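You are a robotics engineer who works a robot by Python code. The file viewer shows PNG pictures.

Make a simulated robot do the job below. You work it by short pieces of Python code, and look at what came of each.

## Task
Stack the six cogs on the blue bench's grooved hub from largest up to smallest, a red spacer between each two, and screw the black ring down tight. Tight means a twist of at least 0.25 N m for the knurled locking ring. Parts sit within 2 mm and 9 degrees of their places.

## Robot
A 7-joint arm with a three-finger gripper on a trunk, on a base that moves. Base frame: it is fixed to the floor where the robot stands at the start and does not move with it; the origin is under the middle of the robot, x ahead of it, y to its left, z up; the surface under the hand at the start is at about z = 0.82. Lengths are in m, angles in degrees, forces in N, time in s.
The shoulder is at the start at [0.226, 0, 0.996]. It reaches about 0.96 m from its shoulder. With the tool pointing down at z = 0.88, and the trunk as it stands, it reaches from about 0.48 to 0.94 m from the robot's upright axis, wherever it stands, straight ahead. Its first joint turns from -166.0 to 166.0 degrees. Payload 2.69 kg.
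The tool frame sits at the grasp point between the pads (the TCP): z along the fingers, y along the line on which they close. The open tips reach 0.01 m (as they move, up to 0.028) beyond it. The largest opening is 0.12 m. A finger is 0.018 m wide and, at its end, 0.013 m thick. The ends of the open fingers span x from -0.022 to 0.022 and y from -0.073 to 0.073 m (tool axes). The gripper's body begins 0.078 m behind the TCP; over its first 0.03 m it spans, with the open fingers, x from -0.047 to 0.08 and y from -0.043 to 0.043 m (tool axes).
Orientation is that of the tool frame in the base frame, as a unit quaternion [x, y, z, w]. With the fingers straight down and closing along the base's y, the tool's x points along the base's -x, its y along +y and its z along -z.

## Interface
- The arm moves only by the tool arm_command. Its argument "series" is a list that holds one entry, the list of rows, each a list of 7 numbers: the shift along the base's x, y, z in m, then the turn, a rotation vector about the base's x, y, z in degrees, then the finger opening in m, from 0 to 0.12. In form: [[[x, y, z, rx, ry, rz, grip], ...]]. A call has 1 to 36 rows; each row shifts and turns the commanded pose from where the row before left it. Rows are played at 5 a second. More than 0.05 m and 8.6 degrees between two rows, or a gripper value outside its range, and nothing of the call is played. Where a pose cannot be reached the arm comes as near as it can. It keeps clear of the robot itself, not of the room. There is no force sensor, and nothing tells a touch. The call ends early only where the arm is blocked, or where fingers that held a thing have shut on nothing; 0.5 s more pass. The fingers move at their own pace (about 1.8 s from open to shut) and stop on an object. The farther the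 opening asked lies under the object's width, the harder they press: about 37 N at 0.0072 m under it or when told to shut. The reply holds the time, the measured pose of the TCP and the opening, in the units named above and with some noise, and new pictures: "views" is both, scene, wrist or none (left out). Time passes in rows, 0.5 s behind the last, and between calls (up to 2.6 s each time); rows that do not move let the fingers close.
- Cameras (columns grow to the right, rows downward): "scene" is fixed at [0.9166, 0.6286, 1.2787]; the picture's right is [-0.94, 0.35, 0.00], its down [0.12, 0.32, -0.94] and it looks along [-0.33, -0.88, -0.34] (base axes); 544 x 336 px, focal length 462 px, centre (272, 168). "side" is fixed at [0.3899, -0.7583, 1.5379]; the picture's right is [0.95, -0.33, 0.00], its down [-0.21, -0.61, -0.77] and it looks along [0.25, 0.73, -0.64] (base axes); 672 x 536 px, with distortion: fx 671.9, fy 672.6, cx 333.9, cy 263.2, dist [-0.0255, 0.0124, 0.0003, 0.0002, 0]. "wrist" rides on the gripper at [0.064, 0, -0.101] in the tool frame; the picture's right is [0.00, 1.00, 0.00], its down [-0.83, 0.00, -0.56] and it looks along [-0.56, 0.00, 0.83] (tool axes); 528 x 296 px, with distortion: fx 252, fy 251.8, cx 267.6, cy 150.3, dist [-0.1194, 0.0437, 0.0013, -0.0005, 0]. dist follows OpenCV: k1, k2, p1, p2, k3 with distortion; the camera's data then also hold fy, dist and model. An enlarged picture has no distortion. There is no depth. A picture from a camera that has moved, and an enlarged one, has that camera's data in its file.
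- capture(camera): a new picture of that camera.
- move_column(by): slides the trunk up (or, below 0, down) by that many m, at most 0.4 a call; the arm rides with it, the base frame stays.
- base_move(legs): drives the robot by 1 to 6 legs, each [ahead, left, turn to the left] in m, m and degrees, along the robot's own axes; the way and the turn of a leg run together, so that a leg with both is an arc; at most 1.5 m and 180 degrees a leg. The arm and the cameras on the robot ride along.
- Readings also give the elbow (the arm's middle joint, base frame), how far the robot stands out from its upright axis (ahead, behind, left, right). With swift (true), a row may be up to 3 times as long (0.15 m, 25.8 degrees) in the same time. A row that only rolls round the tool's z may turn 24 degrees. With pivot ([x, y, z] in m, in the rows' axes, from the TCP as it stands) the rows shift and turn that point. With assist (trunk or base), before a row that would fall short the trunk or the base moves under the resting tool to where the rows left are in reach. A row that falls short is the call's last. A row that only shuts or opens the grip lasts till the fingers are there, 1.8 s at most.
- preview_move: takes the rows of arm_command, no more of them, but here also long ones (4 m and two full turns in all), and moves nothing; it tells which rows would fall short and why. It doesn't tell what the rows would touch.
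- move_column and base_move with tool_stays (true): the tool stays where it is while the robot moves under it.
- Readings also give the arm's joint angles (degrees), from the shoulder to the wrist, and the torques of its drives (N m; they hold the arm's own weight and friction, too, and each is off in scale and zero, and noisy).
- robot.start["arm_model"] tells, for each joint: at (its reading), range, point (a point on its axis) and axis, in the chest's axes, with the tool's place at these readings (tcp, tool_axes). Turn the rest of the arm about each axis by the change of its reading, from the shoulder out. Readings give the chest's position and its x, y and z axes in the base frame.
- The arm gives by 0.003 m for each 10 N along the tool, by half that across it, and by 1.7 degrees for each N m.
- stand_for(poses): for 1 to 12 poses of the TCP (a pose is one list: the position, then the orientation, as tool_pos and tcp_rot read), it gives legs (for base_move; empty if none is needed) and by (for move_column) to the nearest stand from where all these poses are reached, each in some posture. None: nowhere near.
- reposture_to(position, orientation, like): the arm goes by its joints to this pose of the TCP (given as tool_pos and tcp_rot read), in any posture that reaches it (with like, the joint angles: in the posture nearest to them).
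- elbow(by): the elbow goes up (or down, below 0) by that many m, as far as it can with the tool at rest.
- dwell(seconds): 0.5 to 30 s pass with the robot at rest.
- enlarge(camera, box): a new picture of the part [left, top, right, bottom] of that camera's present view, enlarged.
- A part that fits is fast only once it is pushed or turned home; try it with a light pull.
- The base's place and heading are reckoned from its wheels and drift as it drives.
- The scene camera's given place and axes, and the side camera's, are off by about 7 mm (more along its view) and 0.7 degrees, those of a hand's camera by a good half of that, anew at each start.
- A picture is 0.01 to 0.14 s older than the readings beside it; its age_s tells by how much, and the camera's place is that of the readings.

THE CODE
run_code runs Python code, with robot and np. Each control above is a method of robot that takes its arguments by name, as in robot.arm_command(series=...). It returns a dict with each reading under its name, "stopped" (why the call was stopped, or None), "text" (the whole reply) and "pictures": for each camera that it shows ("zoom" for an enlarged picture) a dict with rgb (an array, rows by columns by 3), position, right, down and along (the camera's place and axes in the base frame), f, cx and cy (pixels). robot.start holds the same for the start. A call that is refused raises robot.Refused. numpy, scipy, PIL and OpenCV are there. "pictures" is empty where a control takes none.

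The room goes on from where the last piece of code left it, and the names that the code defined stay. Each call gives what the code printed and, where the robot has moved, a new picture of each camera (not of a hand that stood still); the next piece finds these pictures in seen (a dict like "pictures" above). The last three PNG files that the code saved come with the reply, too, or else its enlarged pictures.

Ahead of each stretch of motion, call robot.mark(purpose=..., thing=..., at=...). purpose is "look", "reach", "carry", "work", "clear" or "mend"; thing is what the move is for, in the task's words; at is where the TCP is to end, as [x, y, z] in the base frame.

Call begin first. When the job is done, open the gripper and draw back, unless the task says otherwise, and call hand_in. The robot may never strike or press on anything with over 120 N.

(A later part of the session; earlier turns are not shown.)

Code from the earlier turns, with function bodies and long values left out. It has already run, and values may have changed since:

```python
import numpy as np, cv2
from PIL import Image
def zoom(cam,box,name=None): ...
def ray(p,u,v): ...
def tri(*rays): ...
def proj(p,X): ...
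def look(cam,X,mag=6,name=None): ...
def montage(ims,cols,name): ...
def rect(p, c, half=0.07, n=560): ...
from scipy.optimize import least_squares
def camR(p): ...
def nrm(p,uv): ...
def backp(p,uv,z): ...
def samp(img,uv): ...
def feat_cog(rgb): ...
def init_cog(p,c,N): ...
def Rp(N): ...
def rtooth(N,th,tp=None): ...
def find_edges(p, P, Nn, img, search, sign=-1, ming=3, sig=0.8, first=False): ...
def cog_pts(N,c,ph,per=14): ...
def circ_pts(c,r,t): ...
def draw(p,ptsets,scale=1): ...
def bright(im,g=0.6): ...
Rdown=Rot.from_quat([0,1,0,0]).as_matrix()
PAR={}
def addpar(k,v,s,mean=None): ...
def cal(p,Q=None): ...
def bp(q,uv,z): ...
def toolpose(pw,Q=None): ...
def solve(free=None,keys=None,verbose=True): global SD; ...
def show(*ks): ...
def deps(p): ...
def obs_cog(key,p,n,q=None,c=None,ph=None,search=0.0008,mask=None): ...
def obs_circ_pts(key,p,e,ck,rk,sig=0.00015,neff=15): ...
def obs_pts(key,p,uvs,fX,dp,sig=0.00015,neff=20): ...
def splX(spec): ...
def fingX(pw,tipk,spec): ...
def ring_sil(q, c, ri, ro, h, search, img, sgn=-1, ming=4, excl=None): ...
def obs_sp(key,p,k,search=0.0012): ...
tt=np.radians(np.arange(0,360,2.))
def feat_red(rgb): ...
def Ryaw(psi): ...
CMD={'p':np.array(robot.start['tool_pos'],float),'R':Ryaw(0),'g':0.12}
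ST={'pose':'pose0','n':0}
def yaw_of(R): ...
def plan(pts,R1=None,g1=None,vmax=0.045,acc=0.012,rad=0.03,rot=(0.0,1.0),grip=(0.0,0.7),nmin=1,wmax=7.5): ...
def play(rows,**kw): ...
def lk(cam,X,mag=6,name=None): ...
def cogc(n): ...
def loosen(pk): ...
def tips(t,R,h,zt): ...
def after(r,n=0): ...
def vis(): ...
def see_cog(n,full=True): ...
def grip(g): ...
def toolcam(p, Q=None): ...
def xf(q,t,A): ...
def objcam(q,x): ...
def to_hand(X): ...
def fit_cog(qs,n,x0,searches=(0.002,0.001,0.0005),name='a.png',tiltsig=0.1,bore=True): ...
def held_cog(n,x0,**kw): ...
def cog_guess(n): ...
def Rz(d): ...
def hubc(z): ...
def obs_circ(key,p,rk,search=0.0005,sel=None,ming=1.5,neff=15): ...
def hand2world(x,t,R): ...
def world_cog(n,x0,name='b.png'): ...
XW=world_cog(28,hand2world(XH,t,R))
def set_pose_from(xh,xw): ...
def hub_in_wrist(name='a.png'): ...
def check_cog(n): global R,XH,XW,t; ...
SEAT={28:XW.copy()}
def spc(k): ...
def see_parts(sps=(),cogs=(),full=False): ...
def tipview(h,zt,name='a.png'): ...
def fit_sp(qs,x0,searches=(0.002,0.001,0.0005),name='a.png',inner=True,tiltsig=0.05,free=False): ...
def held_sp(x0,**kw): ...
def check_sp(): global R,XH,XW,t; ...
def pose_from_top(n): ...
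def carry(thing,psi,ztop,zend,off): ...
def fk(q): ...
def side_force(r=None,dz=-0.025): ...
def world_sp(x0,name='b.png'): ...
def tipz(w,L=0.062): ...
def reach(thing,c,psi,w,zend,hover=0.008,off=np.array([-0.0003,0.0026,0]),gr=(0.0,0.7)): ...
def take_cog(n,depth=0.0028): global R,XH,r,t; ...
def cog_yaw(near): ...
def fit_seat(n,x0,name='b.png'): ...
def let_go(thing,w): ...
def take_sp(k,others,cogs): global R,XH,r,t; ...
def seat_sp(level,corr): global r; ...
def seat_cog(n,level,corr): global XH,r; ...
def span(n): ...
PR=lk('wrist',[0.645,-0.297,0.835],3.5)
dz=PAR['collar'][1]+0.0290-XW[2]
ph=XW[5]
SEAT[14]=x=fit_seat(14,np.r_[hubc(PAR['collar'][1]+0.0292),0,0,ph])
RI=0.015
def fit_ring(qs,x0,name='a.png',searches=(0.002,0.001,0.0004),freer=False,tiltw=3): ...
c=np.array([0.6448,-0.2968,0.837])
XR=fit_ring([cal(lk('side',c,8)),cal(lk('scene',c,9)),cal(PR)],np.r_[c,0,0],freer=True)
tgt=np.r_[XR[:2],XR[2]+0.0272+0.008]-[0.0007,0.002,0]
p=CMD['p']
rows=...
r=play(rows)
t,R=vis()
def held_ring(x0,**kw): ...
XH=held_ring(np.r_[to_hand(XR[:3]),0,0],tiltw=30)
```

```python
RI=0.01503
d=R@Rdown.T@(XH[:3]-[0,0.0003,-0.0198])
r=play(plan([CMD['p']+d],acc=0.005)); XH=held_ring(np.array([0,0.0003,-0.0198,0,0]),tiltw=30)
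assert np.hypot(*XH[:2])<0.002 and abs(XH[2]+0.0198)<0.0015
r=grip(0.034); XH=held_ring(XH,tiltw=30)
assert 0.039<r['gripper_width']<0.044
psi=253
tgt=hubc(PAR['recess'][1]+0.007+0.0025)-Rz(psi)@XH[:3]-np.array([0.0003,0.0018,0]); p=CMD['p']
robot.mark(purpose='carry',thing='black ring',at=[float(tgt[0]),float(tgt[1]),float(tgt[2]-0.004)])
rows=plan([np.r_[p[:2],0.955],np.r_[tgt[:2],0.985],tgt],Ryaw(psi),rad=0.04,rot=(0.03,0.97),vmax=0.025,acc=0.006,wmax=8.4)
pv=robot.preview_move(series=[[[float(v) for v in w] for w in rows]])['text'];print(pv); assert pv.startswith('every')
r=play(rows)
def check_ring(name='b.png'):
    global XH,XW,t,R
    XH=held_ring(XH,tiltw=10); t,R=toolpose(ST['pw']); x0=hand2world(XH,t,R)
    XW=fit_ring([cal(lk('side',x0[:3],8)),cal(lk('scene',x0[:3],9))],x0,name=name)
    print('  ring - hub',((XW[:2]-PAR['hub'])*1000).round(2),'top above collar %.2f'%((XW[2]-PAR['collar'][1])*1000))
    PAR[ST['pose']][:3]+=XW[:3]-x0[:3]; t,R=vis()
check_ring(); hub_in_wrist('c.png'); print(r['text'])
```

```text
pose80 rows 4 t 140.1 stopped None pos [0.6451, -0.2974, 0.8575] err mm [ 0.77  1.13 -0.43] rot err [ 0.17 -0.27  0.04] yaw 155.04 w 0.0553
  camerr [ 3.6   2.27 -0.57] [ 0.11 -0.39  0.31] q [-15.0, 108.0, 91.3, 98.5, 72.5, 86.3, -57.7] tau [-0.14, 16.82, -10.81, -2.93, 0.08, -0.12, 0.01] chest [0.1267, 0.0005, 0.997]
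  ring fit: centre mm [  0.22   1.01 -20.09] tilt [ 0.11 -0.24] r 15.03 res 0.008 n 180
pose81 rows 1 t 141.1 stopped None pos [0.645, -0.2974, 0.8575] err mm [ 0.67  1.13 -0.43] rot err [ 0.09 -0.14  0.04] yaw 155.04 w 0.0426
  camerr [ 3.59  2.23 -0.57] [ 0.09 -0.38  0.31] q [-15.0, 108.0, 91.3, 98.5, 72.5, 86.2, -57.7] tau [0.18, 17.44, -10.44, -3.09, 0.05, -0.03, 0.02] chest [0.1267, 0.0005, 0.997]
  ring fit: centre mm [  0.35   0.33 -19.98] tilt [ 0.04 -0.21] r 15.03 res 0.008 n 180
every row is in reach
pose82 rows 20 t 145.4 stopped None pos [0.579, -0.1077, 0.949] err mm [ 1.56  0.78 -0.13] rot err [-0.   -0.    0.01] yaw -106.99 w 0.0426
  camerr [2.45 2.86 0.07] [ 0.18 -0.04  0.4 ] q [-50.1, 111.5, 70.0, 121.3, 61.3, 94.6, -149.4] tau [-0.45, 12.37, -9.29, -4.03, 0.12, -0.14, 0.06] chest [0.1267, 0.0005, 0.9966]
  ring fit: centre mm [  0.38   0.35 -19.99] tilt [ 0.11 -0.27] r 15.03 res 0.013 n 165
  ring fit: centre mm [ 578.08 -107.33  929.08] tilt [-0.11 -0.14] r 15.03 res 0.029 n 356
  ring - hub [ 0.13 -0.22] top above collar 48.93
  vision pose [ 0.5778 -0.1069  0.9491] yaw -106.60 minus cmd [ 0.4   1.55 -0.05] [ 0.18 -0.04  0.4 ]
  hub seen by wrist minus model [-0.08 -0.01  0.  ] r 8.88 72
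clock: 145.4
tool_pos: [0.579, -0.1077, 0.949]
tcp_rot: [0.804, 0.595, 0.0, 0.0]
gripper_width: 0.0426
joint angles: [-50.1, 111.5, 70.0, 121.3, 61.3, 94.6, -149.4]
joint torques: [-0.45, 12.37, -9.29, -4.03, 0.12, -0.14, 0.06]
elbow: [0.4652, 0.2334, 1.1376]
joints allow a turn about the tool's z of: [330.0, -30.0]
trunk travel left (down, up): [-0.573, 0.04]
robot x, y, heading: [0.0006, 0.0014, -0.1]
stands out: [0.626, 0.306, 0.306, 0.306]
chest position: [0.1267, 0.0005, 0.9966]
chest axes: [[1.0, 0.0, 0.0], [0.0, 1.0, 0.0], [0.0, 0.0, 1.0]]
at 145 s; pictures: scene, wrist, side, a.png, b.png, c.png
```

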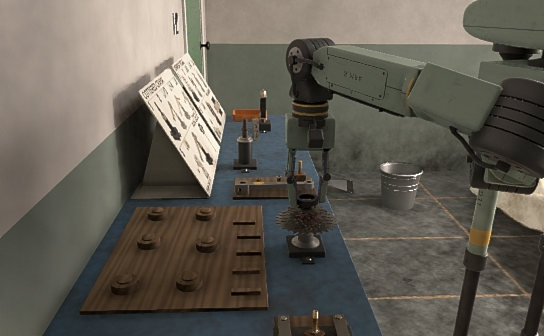

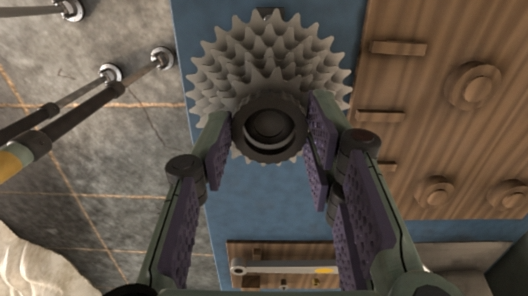

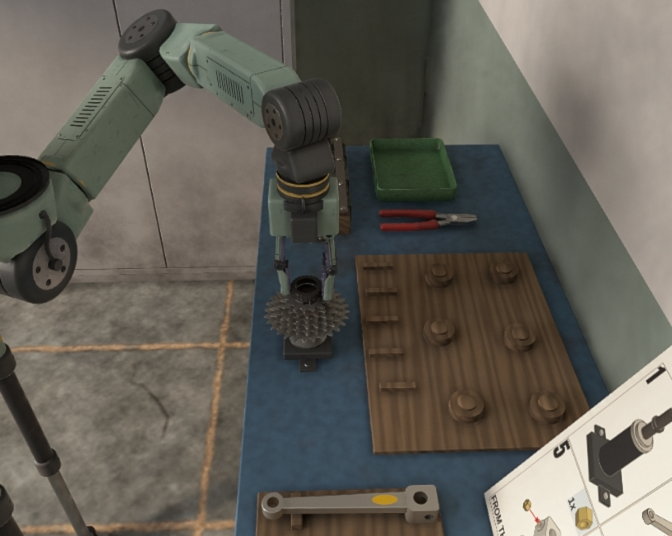

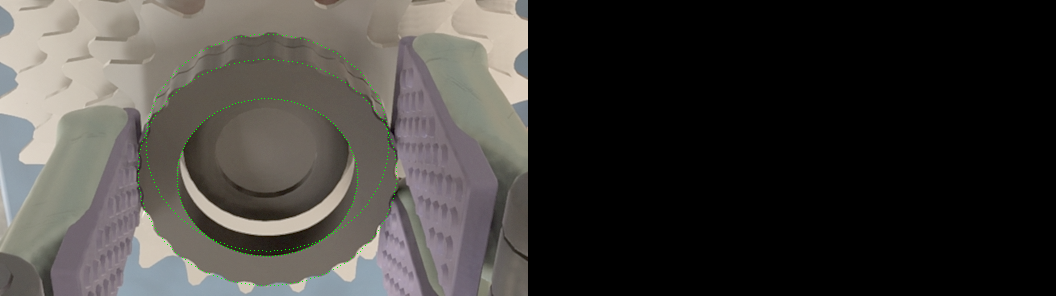

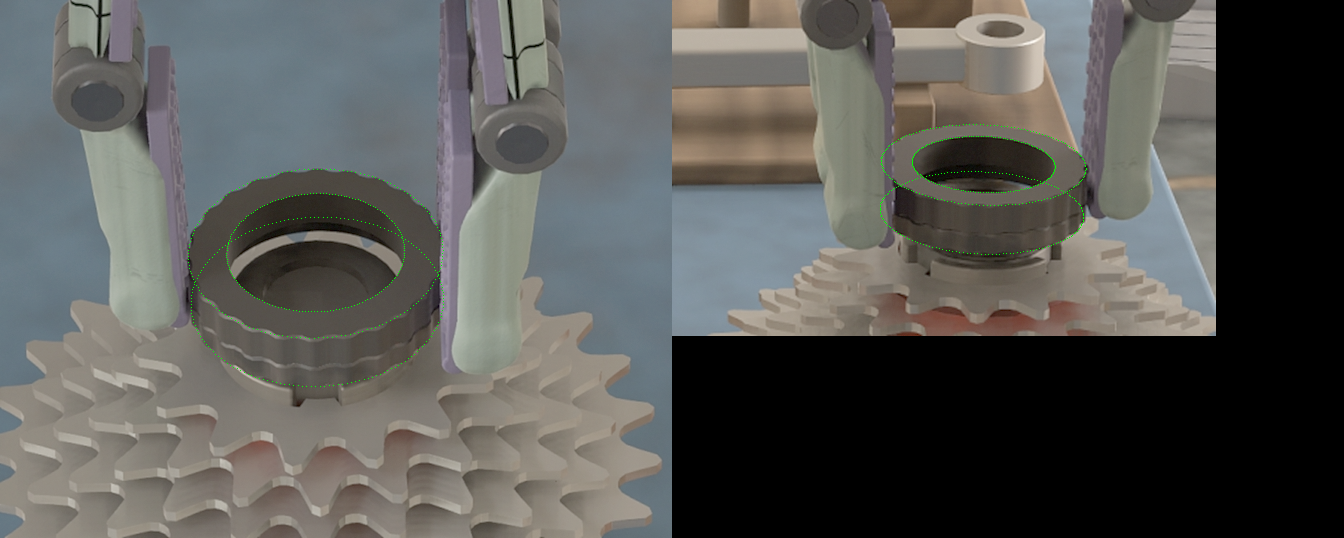

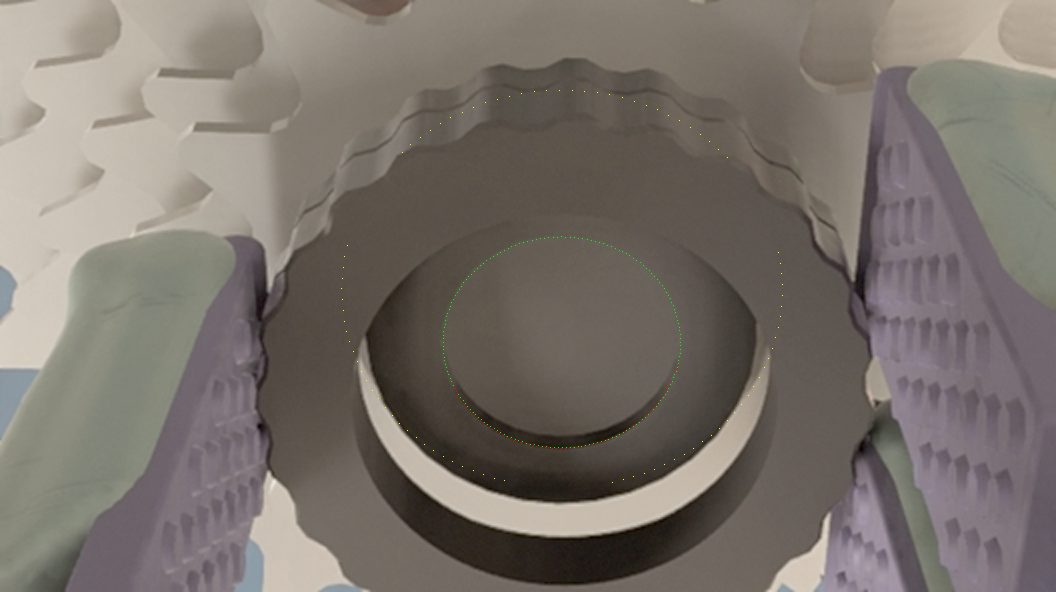

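```python
g=CMD['g']
r=play([[-0.0001,0.0001,-0.0015,0,0,0,g],[0,0,-0.002,0,0,0,g],[0,0,-0.0015,0,0,0,g],[0,0,-0.0012,0,0,0,g]])
check_ring(); print(side_force())
```

```text
pose83 rows 4 t 146.3 stopped None pos [0.5794, -0.1064, 0.9456] err mm [2.06 1.98 2.67] rot err [0.02 0.16 0.01] yaw -106.99 w 0.0426
  camerr [2.89 2.9  0.65] [ 0.2  -0.01  0.39] q [-50.1, 111.2, 70.6, 121.7, 61.8, 94.3, -149.5] tau [-0.4, 11.6, -8.3, -3.9, 0.31, -0.32, 0.0] chest [0.1265, 0.0006, 0.9967]
  ring fit: centre mm [  0.37   0.35 -19.95] tilt [ 0.09 -0.18] r 15.03 res 0.012 n 180
  ring fit: centre mm [ 577.95 -107.08  924.12] tilt [ 0.07 -0.04] r 15.03 res 0.027 n 333
  ring - hub [-0.    0.02] top above collar 43.96
  vision pose [ 0.5777 -0.1067  0.9441] yaw -106.61 minus cmd [0.38 1.68 1.14] [ 0.2  -0.01  0.39]
[ 1.5192 -0.6873]
at 146 s; pictures: scene, wrist, side, a.png, b.png
```

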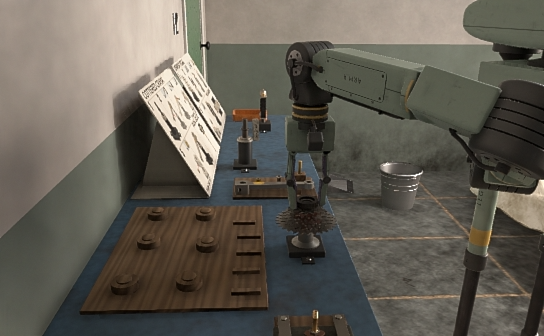

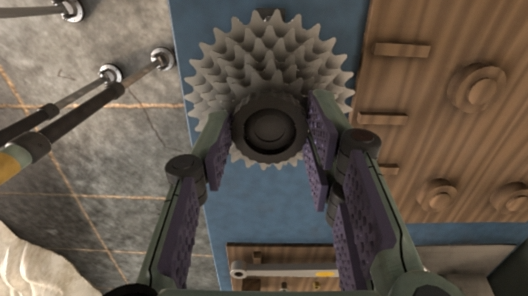

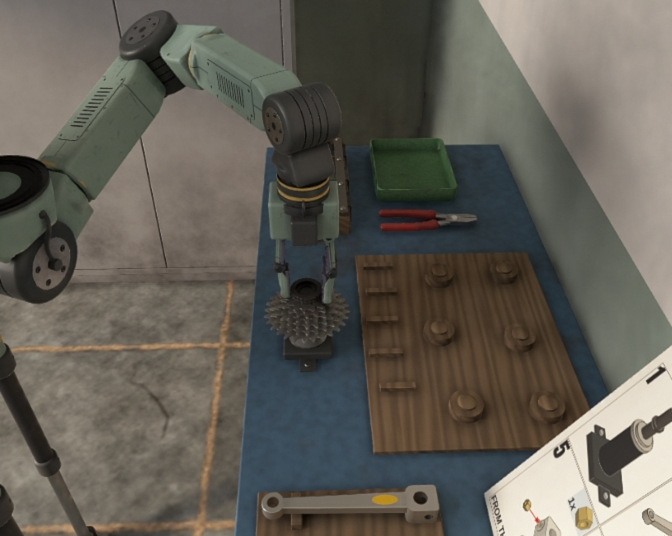

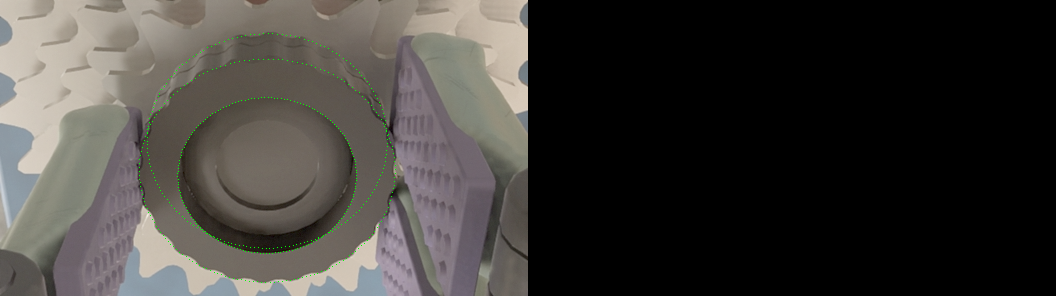

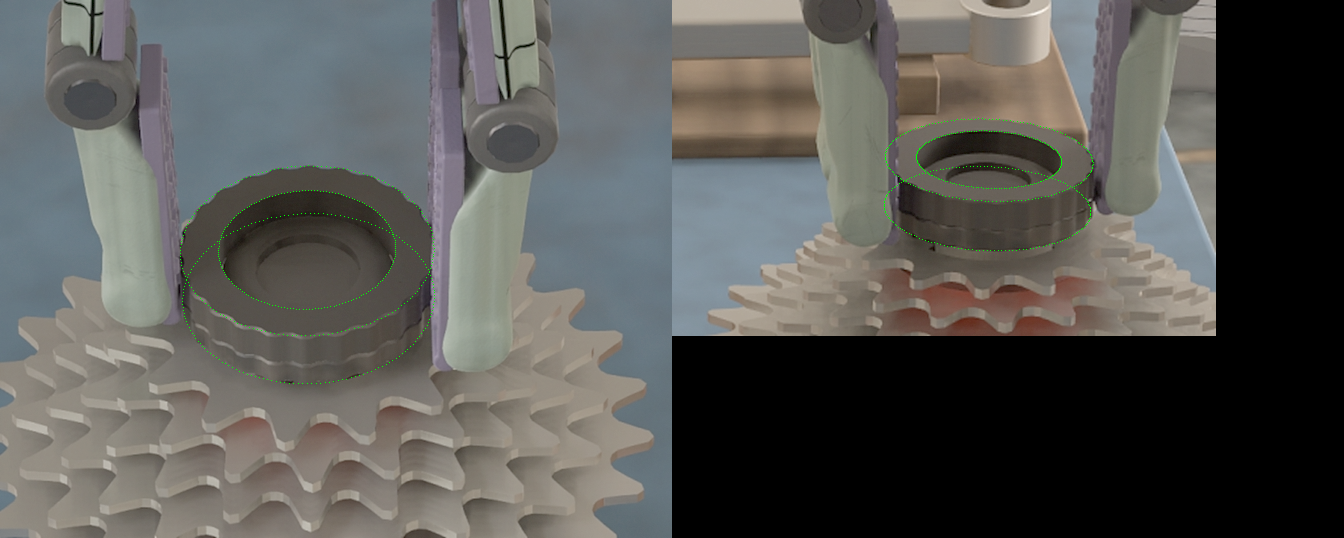

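```python
robot.mark(purpose='work',thing='black ring',at=[float(v) for v in CMD['p']])
def turn_rows(ang,dz,ecc,step=23.5,g=None,dxy=(0,0)):
    n=int(np.ceil(abs(ang)/step)); y0=yaw_of(CMD['R']); g=CMD['g'] if g is None else g; e=np.r_[ecc[:2],0]
    return [list(-(Rz(y0+ang*(i+1)/n)-Rz(y0+ang*i/n))@e+np.r_[dxy,dz]/n)+[0,0,ang/n,g] for i in range(n)]
try:
    r=play(turn_rows(-180,-0.0005,XH,20)); MIX=True
except robot.Refused as e:
    print('refused',e); MIX=False
if MIX: check_ring(); print(side_force())
```

```text
pose84 rows 9 t 148.7 stopped None pos [0.5783, -0.1068, 0.9435] err mm [0.52 2.49 1.07] rot err [ 0.25  0.04 -0.25] yaw 72.75 w 0.0426
  camerr [1.52 1.31 0.28] [0.06 0.15 0.04] q [-47.2, 104.8, 67.8, 121.6, 65.4, 100.4, 27.7] tau [0.05, 12.37, -8.62, -4.19, 0.79, -0.61, 0.12] chest [0.1264, 0.0006, 0.9972]
  ring fit: centre mm [  0.5    0.4  -19.77] tilt [-0.1  -0.04] r 15.03 res 0.012 n 177
  ring fit: centre mm [ 577.94 -107.12  923.66] tilt [0.09 0.05] r 15.03 res 0.027 n 342
  ring - hub [-0.01 -0.01] top above collar 43.50
  vision pose [ 0.5782 -0.1077  0.9434] yaw 73.04 minus cmd [0.44 1.57 1.  ] [0.06 0.15 0.04]
[ 3.4821 -1.6687]
at 149 s; pictures: scene, wrist, side, a.png, b.png
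```

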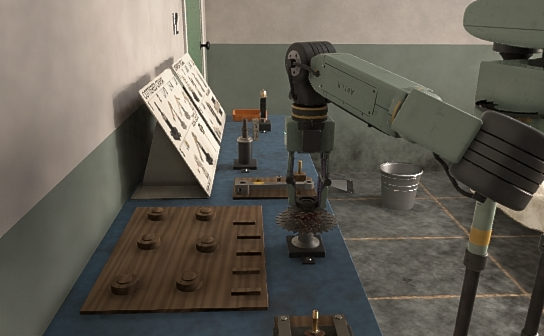

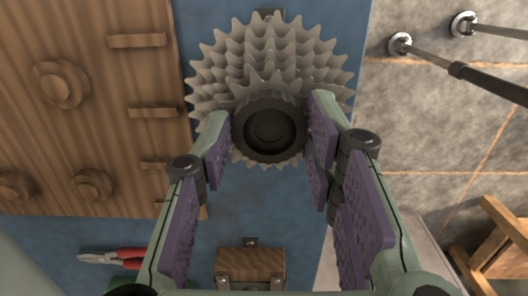

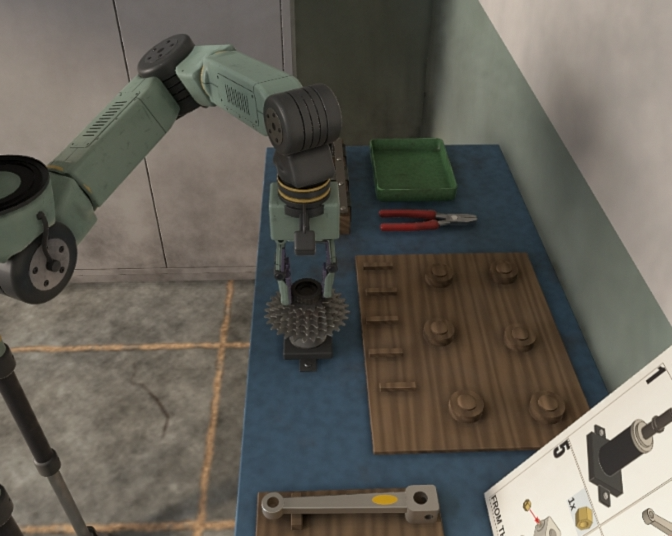

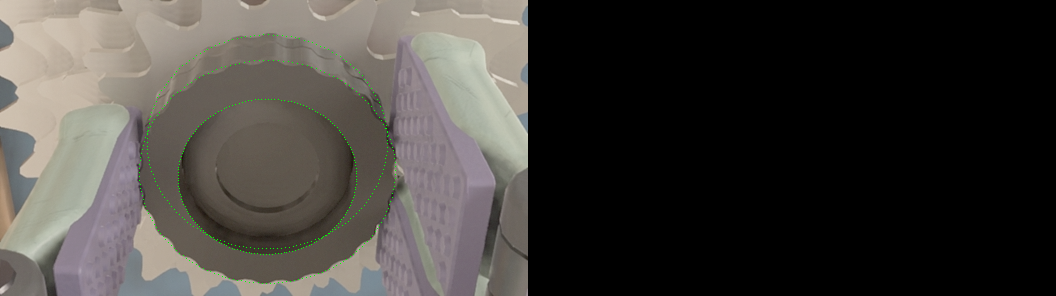

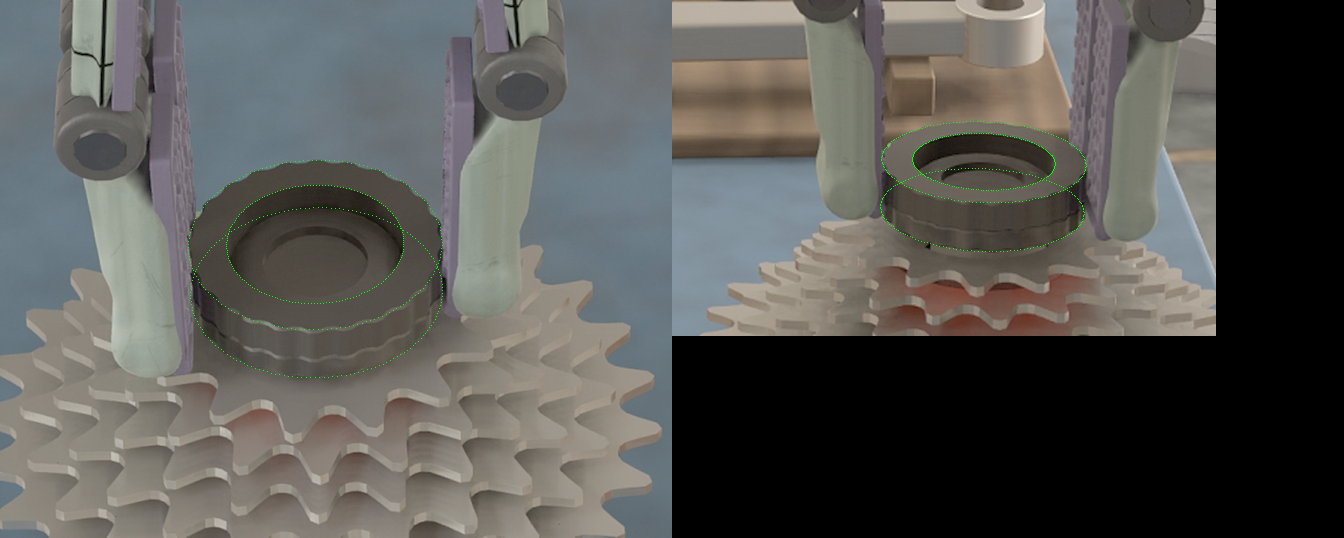

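```python
TOT=180
def ring_now(name='b.png'):
    global XW
    z=PAR['collar'][1]+0.04398-TOT/360*0.001
    XW=fit_ring([cal(lk('side',hubc(z),8)),cal(lk('scene',hubc(z),9))],np.r_[hubc(z),0,0],name=name,searches=(0.001,0.0004))
    print('  turned',TOT,'ring - hub',((XW[:2]-PAR['hub'])*1000).round(2),'top above collar %.2f'%((XW[2]-PAR['collar'][1])*1000),'expected %.2f'%((z-PAR['collar'][1])*1000))
r=play(turn_rows(-133,0.0002,XH,22.5,dxy=(-0.0005,0.00025))); TOT+=133; print(side_force()); assert r['stopped'] is None
XH=held_ring(XH,tiltw=10,name=None)
r=play([[0,0,0,0,0,0,0.053]]+turn_rows(320,0,np.zeros(2),g=0.053)); assert r['stopped'] is None
ring_now(); XH=held_ring(XH,tiltw=10)
```

```text
pose85 rows 6 t 150.3 stopped None pos [0.5775, -0.1074, 0.9449] err mm [1.05 0.82 2.27] rot err [-0.06 -0.1  -0.16] yaw -60.16 w 0.0426
  camerr [1.82 3.46 0.13] [ 0.24  0.01 -0.11] q [-45.6, 100.3, 65.4, 122.0, 67.7, 104.7, 158.8] tau [0.52, 12.66, -8.5, -2.98, 0.04, 0.05, 0.1] chest [0.1265, 0.0005, 0.9973]
[ 0.0481 -0.0285]
  ring fit: centre mm [  0.51   0.37 -19.81] tilt [-0.05 -0.18] r 15.03 res 0.008 n 175
pose86 rows 15 t 154.0 stopped None pos [0.578, -0.1084, 0.9426] err mm [ 1.55 -0.18 -0.03] rot err [ 0.16 -0.01  0.02] yaw -99.98 w 0.0526
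  camerr [ 2.93  1.73 -0.62] [ 0.35 -0.01  0.44] q [-50.4, 112.3, 71.5, 122.2, 61.5, 92.8, -156.2] tau [0.03, 12.5, -9.09, -4.7, 0.0, -0.14, 0.05] chest [0.1255, -0.0, 0.997]
  ring fit: centre mm [ 577.92 -107.11  923.3 ] tilt [ 0.06 -0.01] r 15.03 res 0.022 n 340
  turned 313 ring - hub [-0.03 -0.  ] top above collar 43.14 expected 43.11
  ring fit: centre mm [ -0.06   0.67 -17.91] tilt [ 0.06 -0.34] r 15.03 res 0.012 n 180
at 154 s; pictures: scene, wrist, side, b.png, a.png
```

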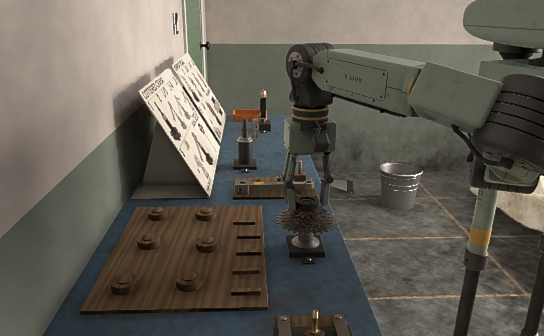

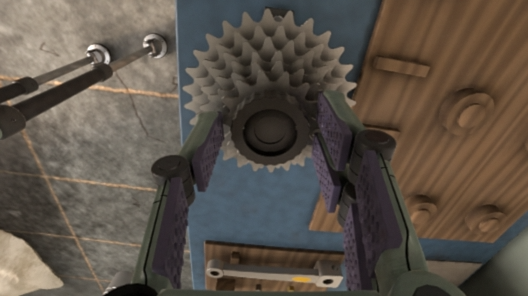

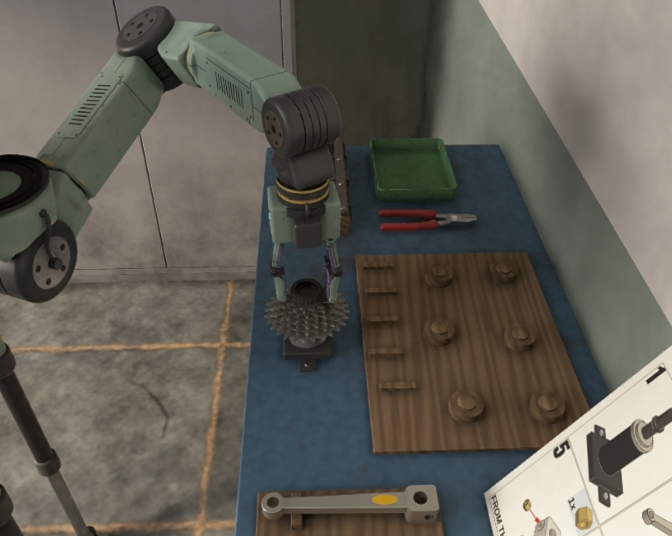

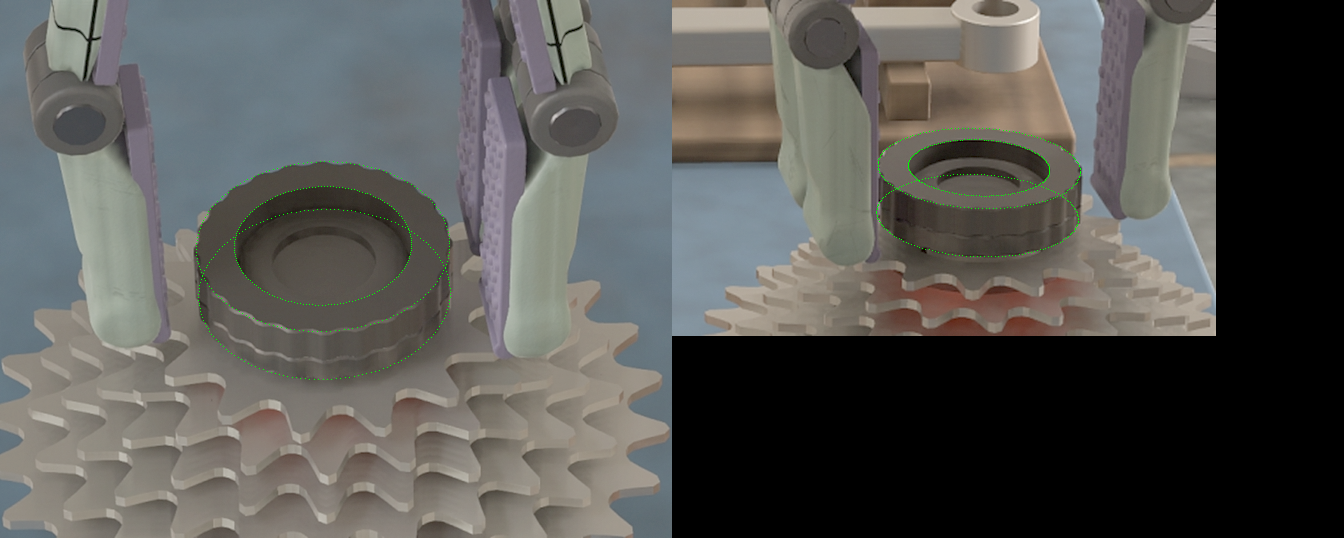

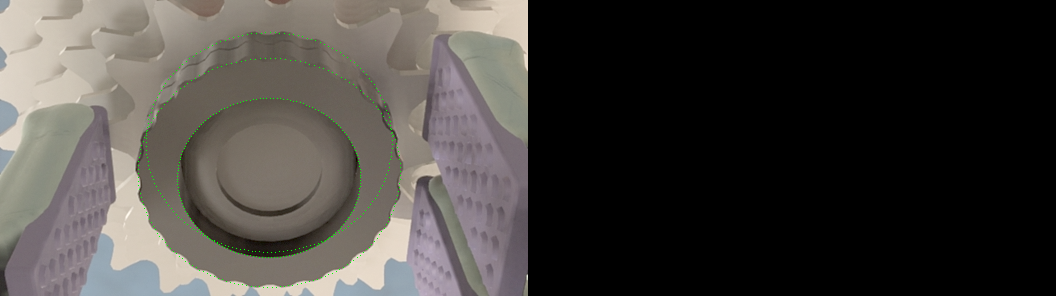

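```python
def close_on():
    d=Rz(yaw_of(CMD['R']))@np.array([XH[0]*0.5,XH[1]-0.00035,0]); return [list(d)+[0,0,0,0.047],[0,0,0,0,0,0,0.034]],np.array([XH[0]*0.5,0.00035])
def stroke(ang=320):
    global r,TOT,ECC
    rows,ECC=close_on(); r=play(rows+turn_rows(-ang,-0.0009*ang/360,ECC)); TOT+=ang; print('  side',side_force())
    assert r['stopped'] is None and abs(r['joint torques'][6])<0.25 and np.linalg.norm(side_force())<12
def unwind():
    global r,XH
    r=play([[0,0,0,0,0,0,0.053]]+turn_rows(320,0.0007,np.zeros(2),g=0.053)); assert r['stopped'] is None
    ring_now(); XH=held_ring(XH+[0,0,-0.0007,0,0,0],tiltw=10)
for i in range(2):
    stroke(); unwind()
```

```text
pose87 rows 16 t 158.3 stopped None pos [0.5792, -0.1078, 0.9412] err mm [ 2.37  0.68 -0.63] rot err [-0.26  0.02 -0.26] yaw -60.26 w 0.0533
  camerr [ 1.75  2.37 -0.77] [-0.01  0.11  0.08] q [-45.7, 100.1, 65.7, 122.0, 67.9, 104.2, 158.8] tau [0.26, 14.24, -9.01, -3.07, 0.0, -0.16, -0.01] chest [0.1247, -0.0004, 0.9973]
  side [ 0.0852 -0.6295]
pose88 rows 15 t 161.8 stopped None pos [0.5785, -0.1075, 0.9438] err mm [1.67 0.98 1.27] rot err [ 0.07 -0.09 -0.14] yaw -100.14 w 0.0533
  camerr [3.21 2.73 0.78] [ 0.24 -0.18  0.21] q [-50.2, 111.4, 71.1, 122.0, 62.1, 93.6, -156.2] tau [0.16, 12.87, -8.98, -4.64, 0.01, -0.13, 0.0] chest [0.1263, -0.0004, 0.9971]
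  ring fit: centre mm [ 577.94 -107.06  923.25] tilt [ 0.04 -0.04] r 15.03 res 0.021 n 337
  turned 633 ring - hub [-0.01  0.04] top above collar 43.10 expected 42.22
  ring fit: centre mm [  0.56  -0.4  -18.84] tilt [-0.08 -0.26] r 15.03 res 0.011 n 180
pose89 rows 16 t 166.1 stopped None pos [0.5774, -0.1086, 0.9401] err mm [ 1.51  0.29 -1.63] rot err [-0.2   0.11 -0.1 ] yaw -60.10 w 0.0533
  camerr [ 1.37  3.07 -1.26] [0.03 0.18 0.08] q [-47.2, 103.7, 67.6, 122.1, 65.9, 100.7, 160.2] tau [-0.22, 13.71, -9.56, -3.37, -0.02, -0.06, 0.0] chest [0.126, 0.0001, 0.9965]
  side [ 0.0029 -0.1182]
pose90 rows 15 t 169.6 stopped None pos [0.5788, -0.1079, 0.9422] err mm [ 2.91  0.99 -0.23] rot err [-0.   -0.    0.02] yaw -99.98 w 0.0533
  camerr [3.11 2.85 0.22] [ 0.2  -0.16  0.39] q [-50.5, 112.3, 71.5, 122.1, 61.6, 92.7, -156.1] tau [-0.24, 12.93, -9.49, -3.93, -0.01, -0.01, 0.0] chest [0.1252, -0.0008, 0.9965]
  ring fit: centre mm [ 578.04 -106.85  923.16] tilt [ 1.55 -0.75] r 15.02 res 0.062 n 220
  turned 953 ring - hub [0.09 0.26] top above collar 43.00 expected 41.33
  ring fit: centre mm [  0.05   0.03 -17.96] tilt [-0.02 -0.21] r 15.03 res 0.008 n 180
at 170 s; pictures: scene, wrist, side, b.png, a.png
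```

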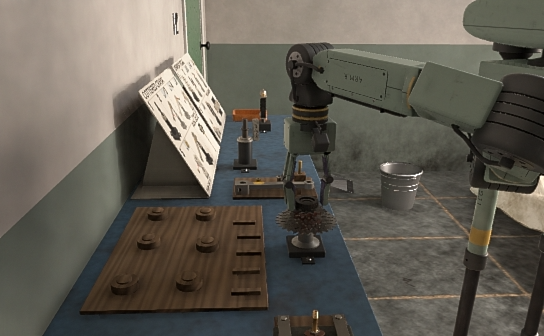

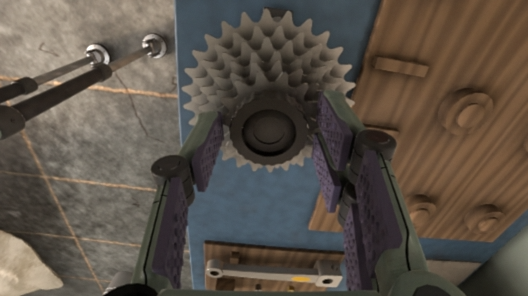

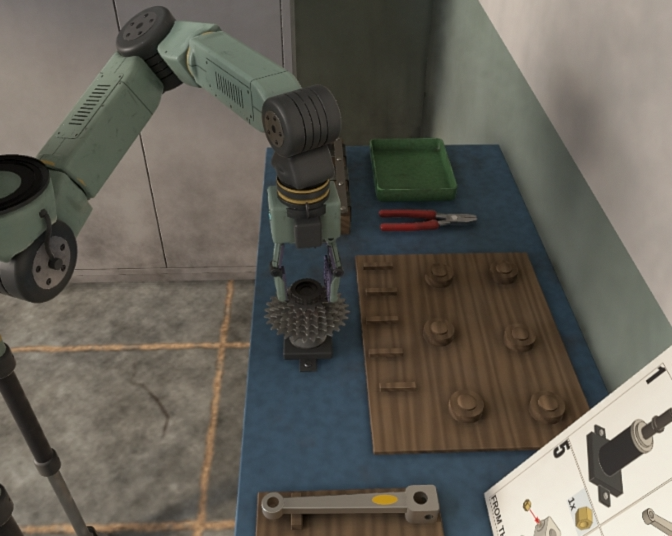

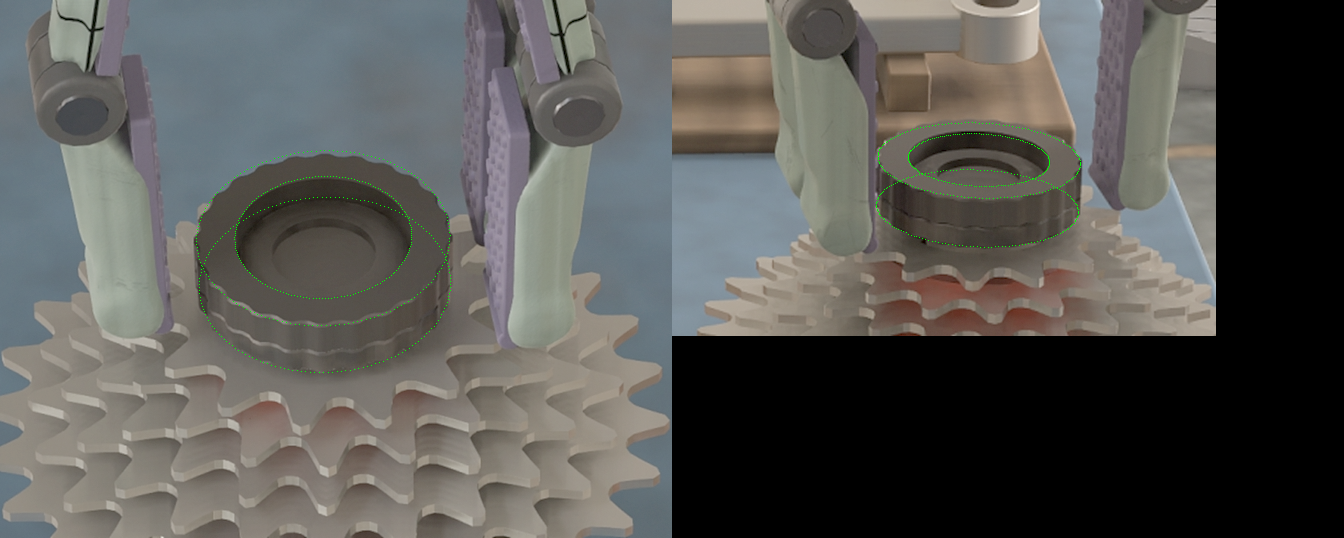

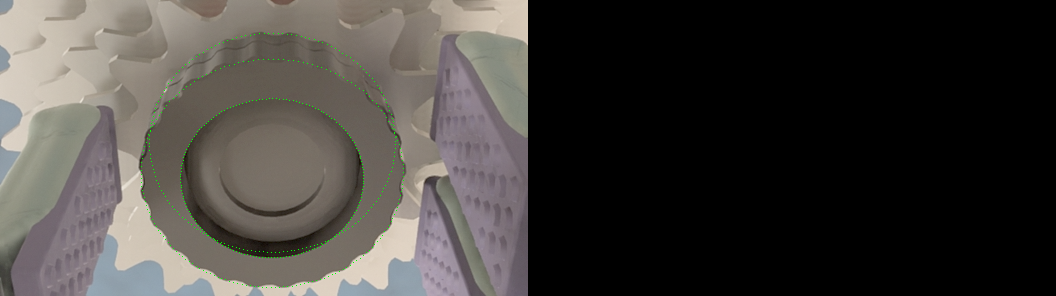

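```python
TOT=317
def stroke(ang=320):
    global r,TOT,ECC
    rows,ECC=close_on(); r=play(rows+turn_rows(-ang,-0.0009*ang/360,ECC,g=0.034)); TOT+=ang; print('  side',side_force())
    assert r['stopped'] is None and r['gripper_width']<0.044 and abs(r['joint torques'][6])<0.25 and np.linalg.norm(side_force())<12
def unwind():
    global r,XH
    r=play([[0,0,0,0,0,0,0.053]]+turn_rows(320,0.0007,np.zeros(2),g=0.053)); assert r['stopped'] is None
    ring_now(); XH=held_ring(XH+[0,0,-0.0007,0,0,0],tiltw=10)
    assert abs(XW[2]-PAR['collar'][1]-0.04398+TOT/360*0.001)<0.00015
robot.mark(purpose='work',thing='black ring',at=[float(v) for v in CMD['p']])
stroke(); unwind()
```

```text
pose91 rows 16 t 173.9 stopped None pos [0.579, -0.1075, 0.9417] err mm [3.41 1.6  0.07] rot err [ 0.04 -0.16 -0.41] yaw -60.41 w 0.0429
  camerr [ 2.71  2.38 -2.15] [ 0.08 -0.1  -0.08] q [-45.6, 100.0, 65.6, 122.2, 68.0, 104.5, 158.8] tau [0.39, 13.2, -9.7, -1.98, -0.57, 0.39, 0.11] chest [0.1253, -0.0009, 0.996]
  side [-2.5255  0.941 ]
pose92 rows 15 t 177.7 stopped None pos [0.5759, -0.1083, 0.9433] err mm [0.31 0.8  0.97] rot err [-0.09 -0.07 -0.14] yaw -100.14 w 0.0529
  camerr [ 2.11  2.57 -0.21] [ 0.13 -0.25  0.15] q [-50.5, 112.1, 71.0, 122.3, 61.5, 93.0, -156.1] tau [-0.31, 12.59, -8.93, -4.63, 0.05, -0.13, -0.03] chest [0.1262, 0.0012, 0.9975]
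  ring fit: centre mm [ 577.94 -107.07  922.36] tilt [ 0.08 -0.07] r 15.03 res 0.028 n 346
  turned 637 ring - hub [-0.01  0.03] top above collar 42.20 expected 42.21
  ring fit: centre mm [ -0.9    1.63 -19.49] tilt [-0.11 -0.17] r 15.03 res 0.009 n 180
at 178 s; pictures: scene, wrist, side, b.png, a.png
```

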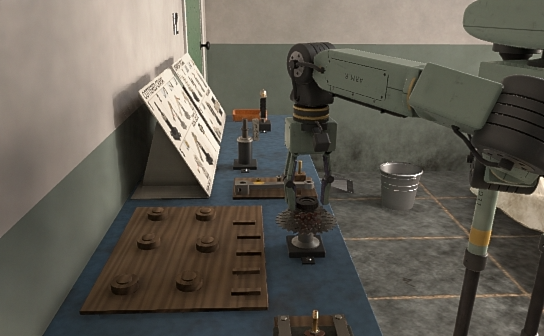

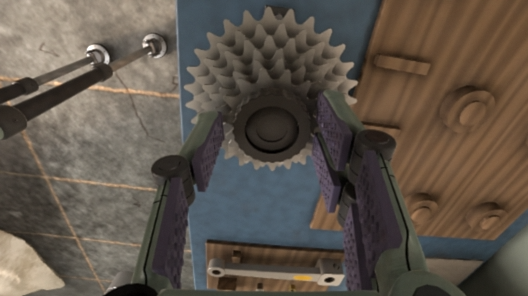

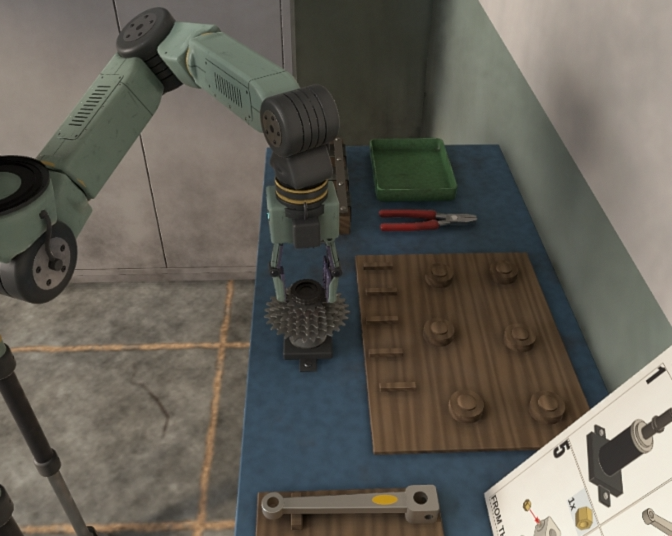

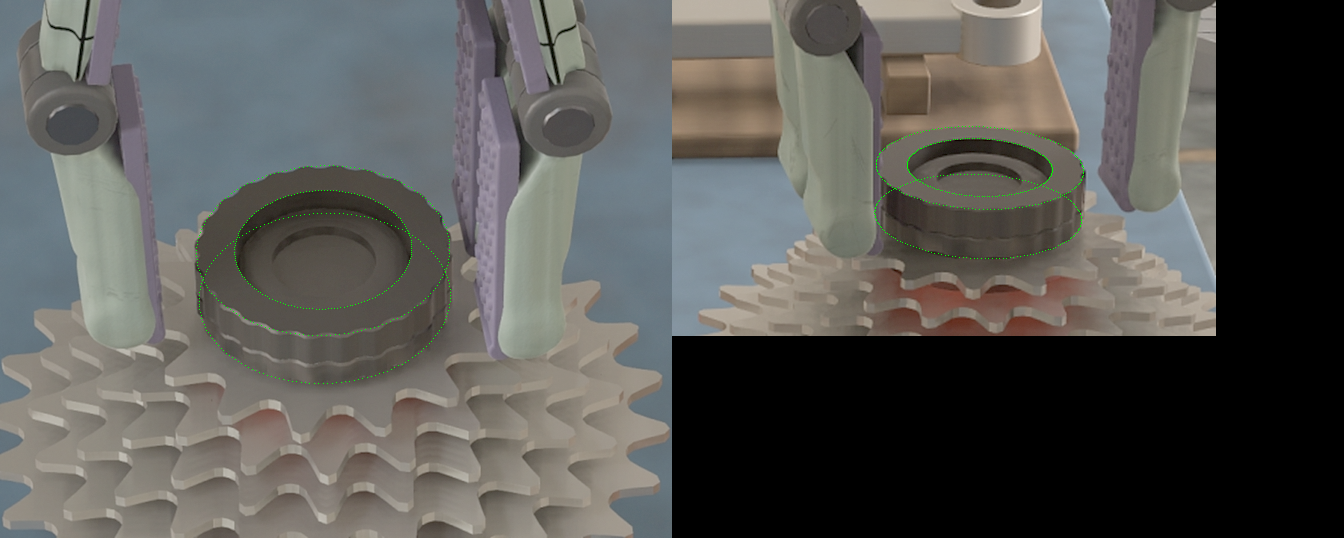

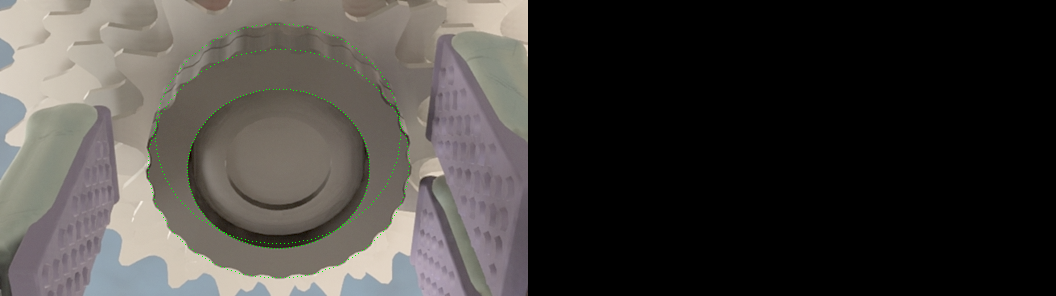

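```python
def close_on():
    d=Rz(yaw_of(CMD['R']))@np.array([XH[0]-0.0002,XH[1]-0.00035,0]); return [list(d)+[0,0,0,0.048],[0,0,0,0,0,0,0.034]],np.array([0.0002,0.00035])
def unwind():
    global r,XH
    r=play([[0,0,0,0,0,0,0.053]]+turn_rows(320,0.0003,ECC,g=0.053)); assert r['stopped'] is None
    ring_now(); XH=held_ring(np.r_[0,0.0003,XH[2]-0.0004,0,0],tiltw=10)
    assert abs(XW[2]-PAR['collar'][1]-0.04398+TOT/360*0.001)<0.00015 and np.hypot(*XH[:2])<0.003 and -0.0225<XH[2]<-0.0182
for i in range(2):
    stroke(); unwind()
Image.fromarray(bright(cv2.resize(lk('scene',hubc(0.911),11)['rgb'],None,fx=2,fy=2,interpolation=cv2.INTER_CUBIC))).save('c.png')
```

```text
pose93 rows 16 t 181.8 stopped None pos [0.5781, -0.1091, 0.943] err mm [ 1.14 -0.6   1.47] rot err [ 0.08 -0.31 -0.41] yaw -60.41 w 0.0428
  camerr [ 0.47  1.34 -0.57] [ 0.31 -0.11 -0.17] q [-45.6, 100.6, 65.7, 122.1, 67.8, 104.3, 158.9] tau [-0.34, 13.04, -8.73, -3.69, 0.81, -0.38, 0.1] chest [0.1259, 0.0013, 0.9975]
  side [ 3.4307 -0.8465]
pose94 rows 15 t 185.5 stopped None pos [0.5795, -0.1072, 0.9418] err mm [ 2.45  1.04 -0.03] rot err [ 0.29 -0.35  0.59] yaw -99.41 w 0.0533
  camerr [ 2.31  3.53 -1.41] [ 0.31 -0.23  0.79] q [-51.0, 113.5, 72.2, 122.3, 61.1, 91.5, -155.8] tau [0.26, 12.76, -9.26, -4.45, -0.02, -0.09, 0.0] chest [0.1272, -0.0013, 0.9984]
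  ring fit: centre mm [ 577.93 -107.07  921.49] tilt [-0.06  0.01] r 15.04 res 0.025 n 347
  turned 957 ring - hub [-0.02  0.03] top above collar 41.34 expected 41.32
  ring fit: centre mm [  0.68  -0.1  -18.7 ] tilt [-0.16 -0.26] r 15.03 res 0.010 n 180
pose95 rows 16 t 189.9 stopped None pos [0.5796, -0.1092, 0.9404] err mm [ 3.17 -0.31 -0.63] rot err [ 0.21  0.14 -0.26] yaw -60.26 w 0.0433
  camerr [ 2.1   3.99 -0.88] [0.48 0.16 0.13] q [-46.0, 101.6, 66.6, 122.0, 67.2, 103.1, 159.2] tau [0.11, 13.31, -9.44, -3.54, 0.2, 0.1, 0.07] chest [0.1262, -0.0007, 0.9963]
  side [0.6708 0.3573]
pose96 rows 15 t 193.6 stopped None pos [0.5784, -0.1068, 0.9392] err mm [ 1.87  1.83 -2.13] rot err [ 0.07 -0.09  0.02] yaw -99.98 w 0.0531
  camerr [ 2.11  3.64 -2.26] [ 0.29 -0.11  0.42] q [-50.8, 113.1, 72.1, 122.3, 61.3, 91.7, -155.7] tau [-0.46, 12.03, -9.48, -4.24, 0.07, -0.1, 0.04] chest [0.1262, -0.0006, 0.9965]
  ring fit: centre mm [ 577.94 -107.06  920.57] tilt [-0.   -0.03] r 15.04 res 0.026 n 348
  turned 1277 ring - hub [-0.01  0.04] top above collar 40.42 expected 40.43
  ring fit: centre mm [  0.12   0.24 -18.08] tilt [-0.09 -0.35] r 15.03 res 0.010 n 176
Traceback (most recent call last):
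  File "code63", line 10, in <module>
    stroke(); unwind()
              ~~~~~~^^
  File "code63", line 8, in unwind
    assert abs(XW[2]-PAR['collar'][1]-0.04398+TOT/360*0.001)<0.00015 and np.hypot(*XH[:2])<0.003 and -0.0225<XH[2]<-0.0182
           ^^^^^^^^^^^^^^^^^^^^^^^^^^^^^^^^^^^^^^^^^^^^^^^^^^^^^^^^^^^^^^^^^^^^^^^^^^^^^^^^^^^^^^^^^^^^^^^^^^^^^^^^^^^^^^^
AssertionError
at 194 s; pictures: scene, wrist, side, b.png, a.png
```

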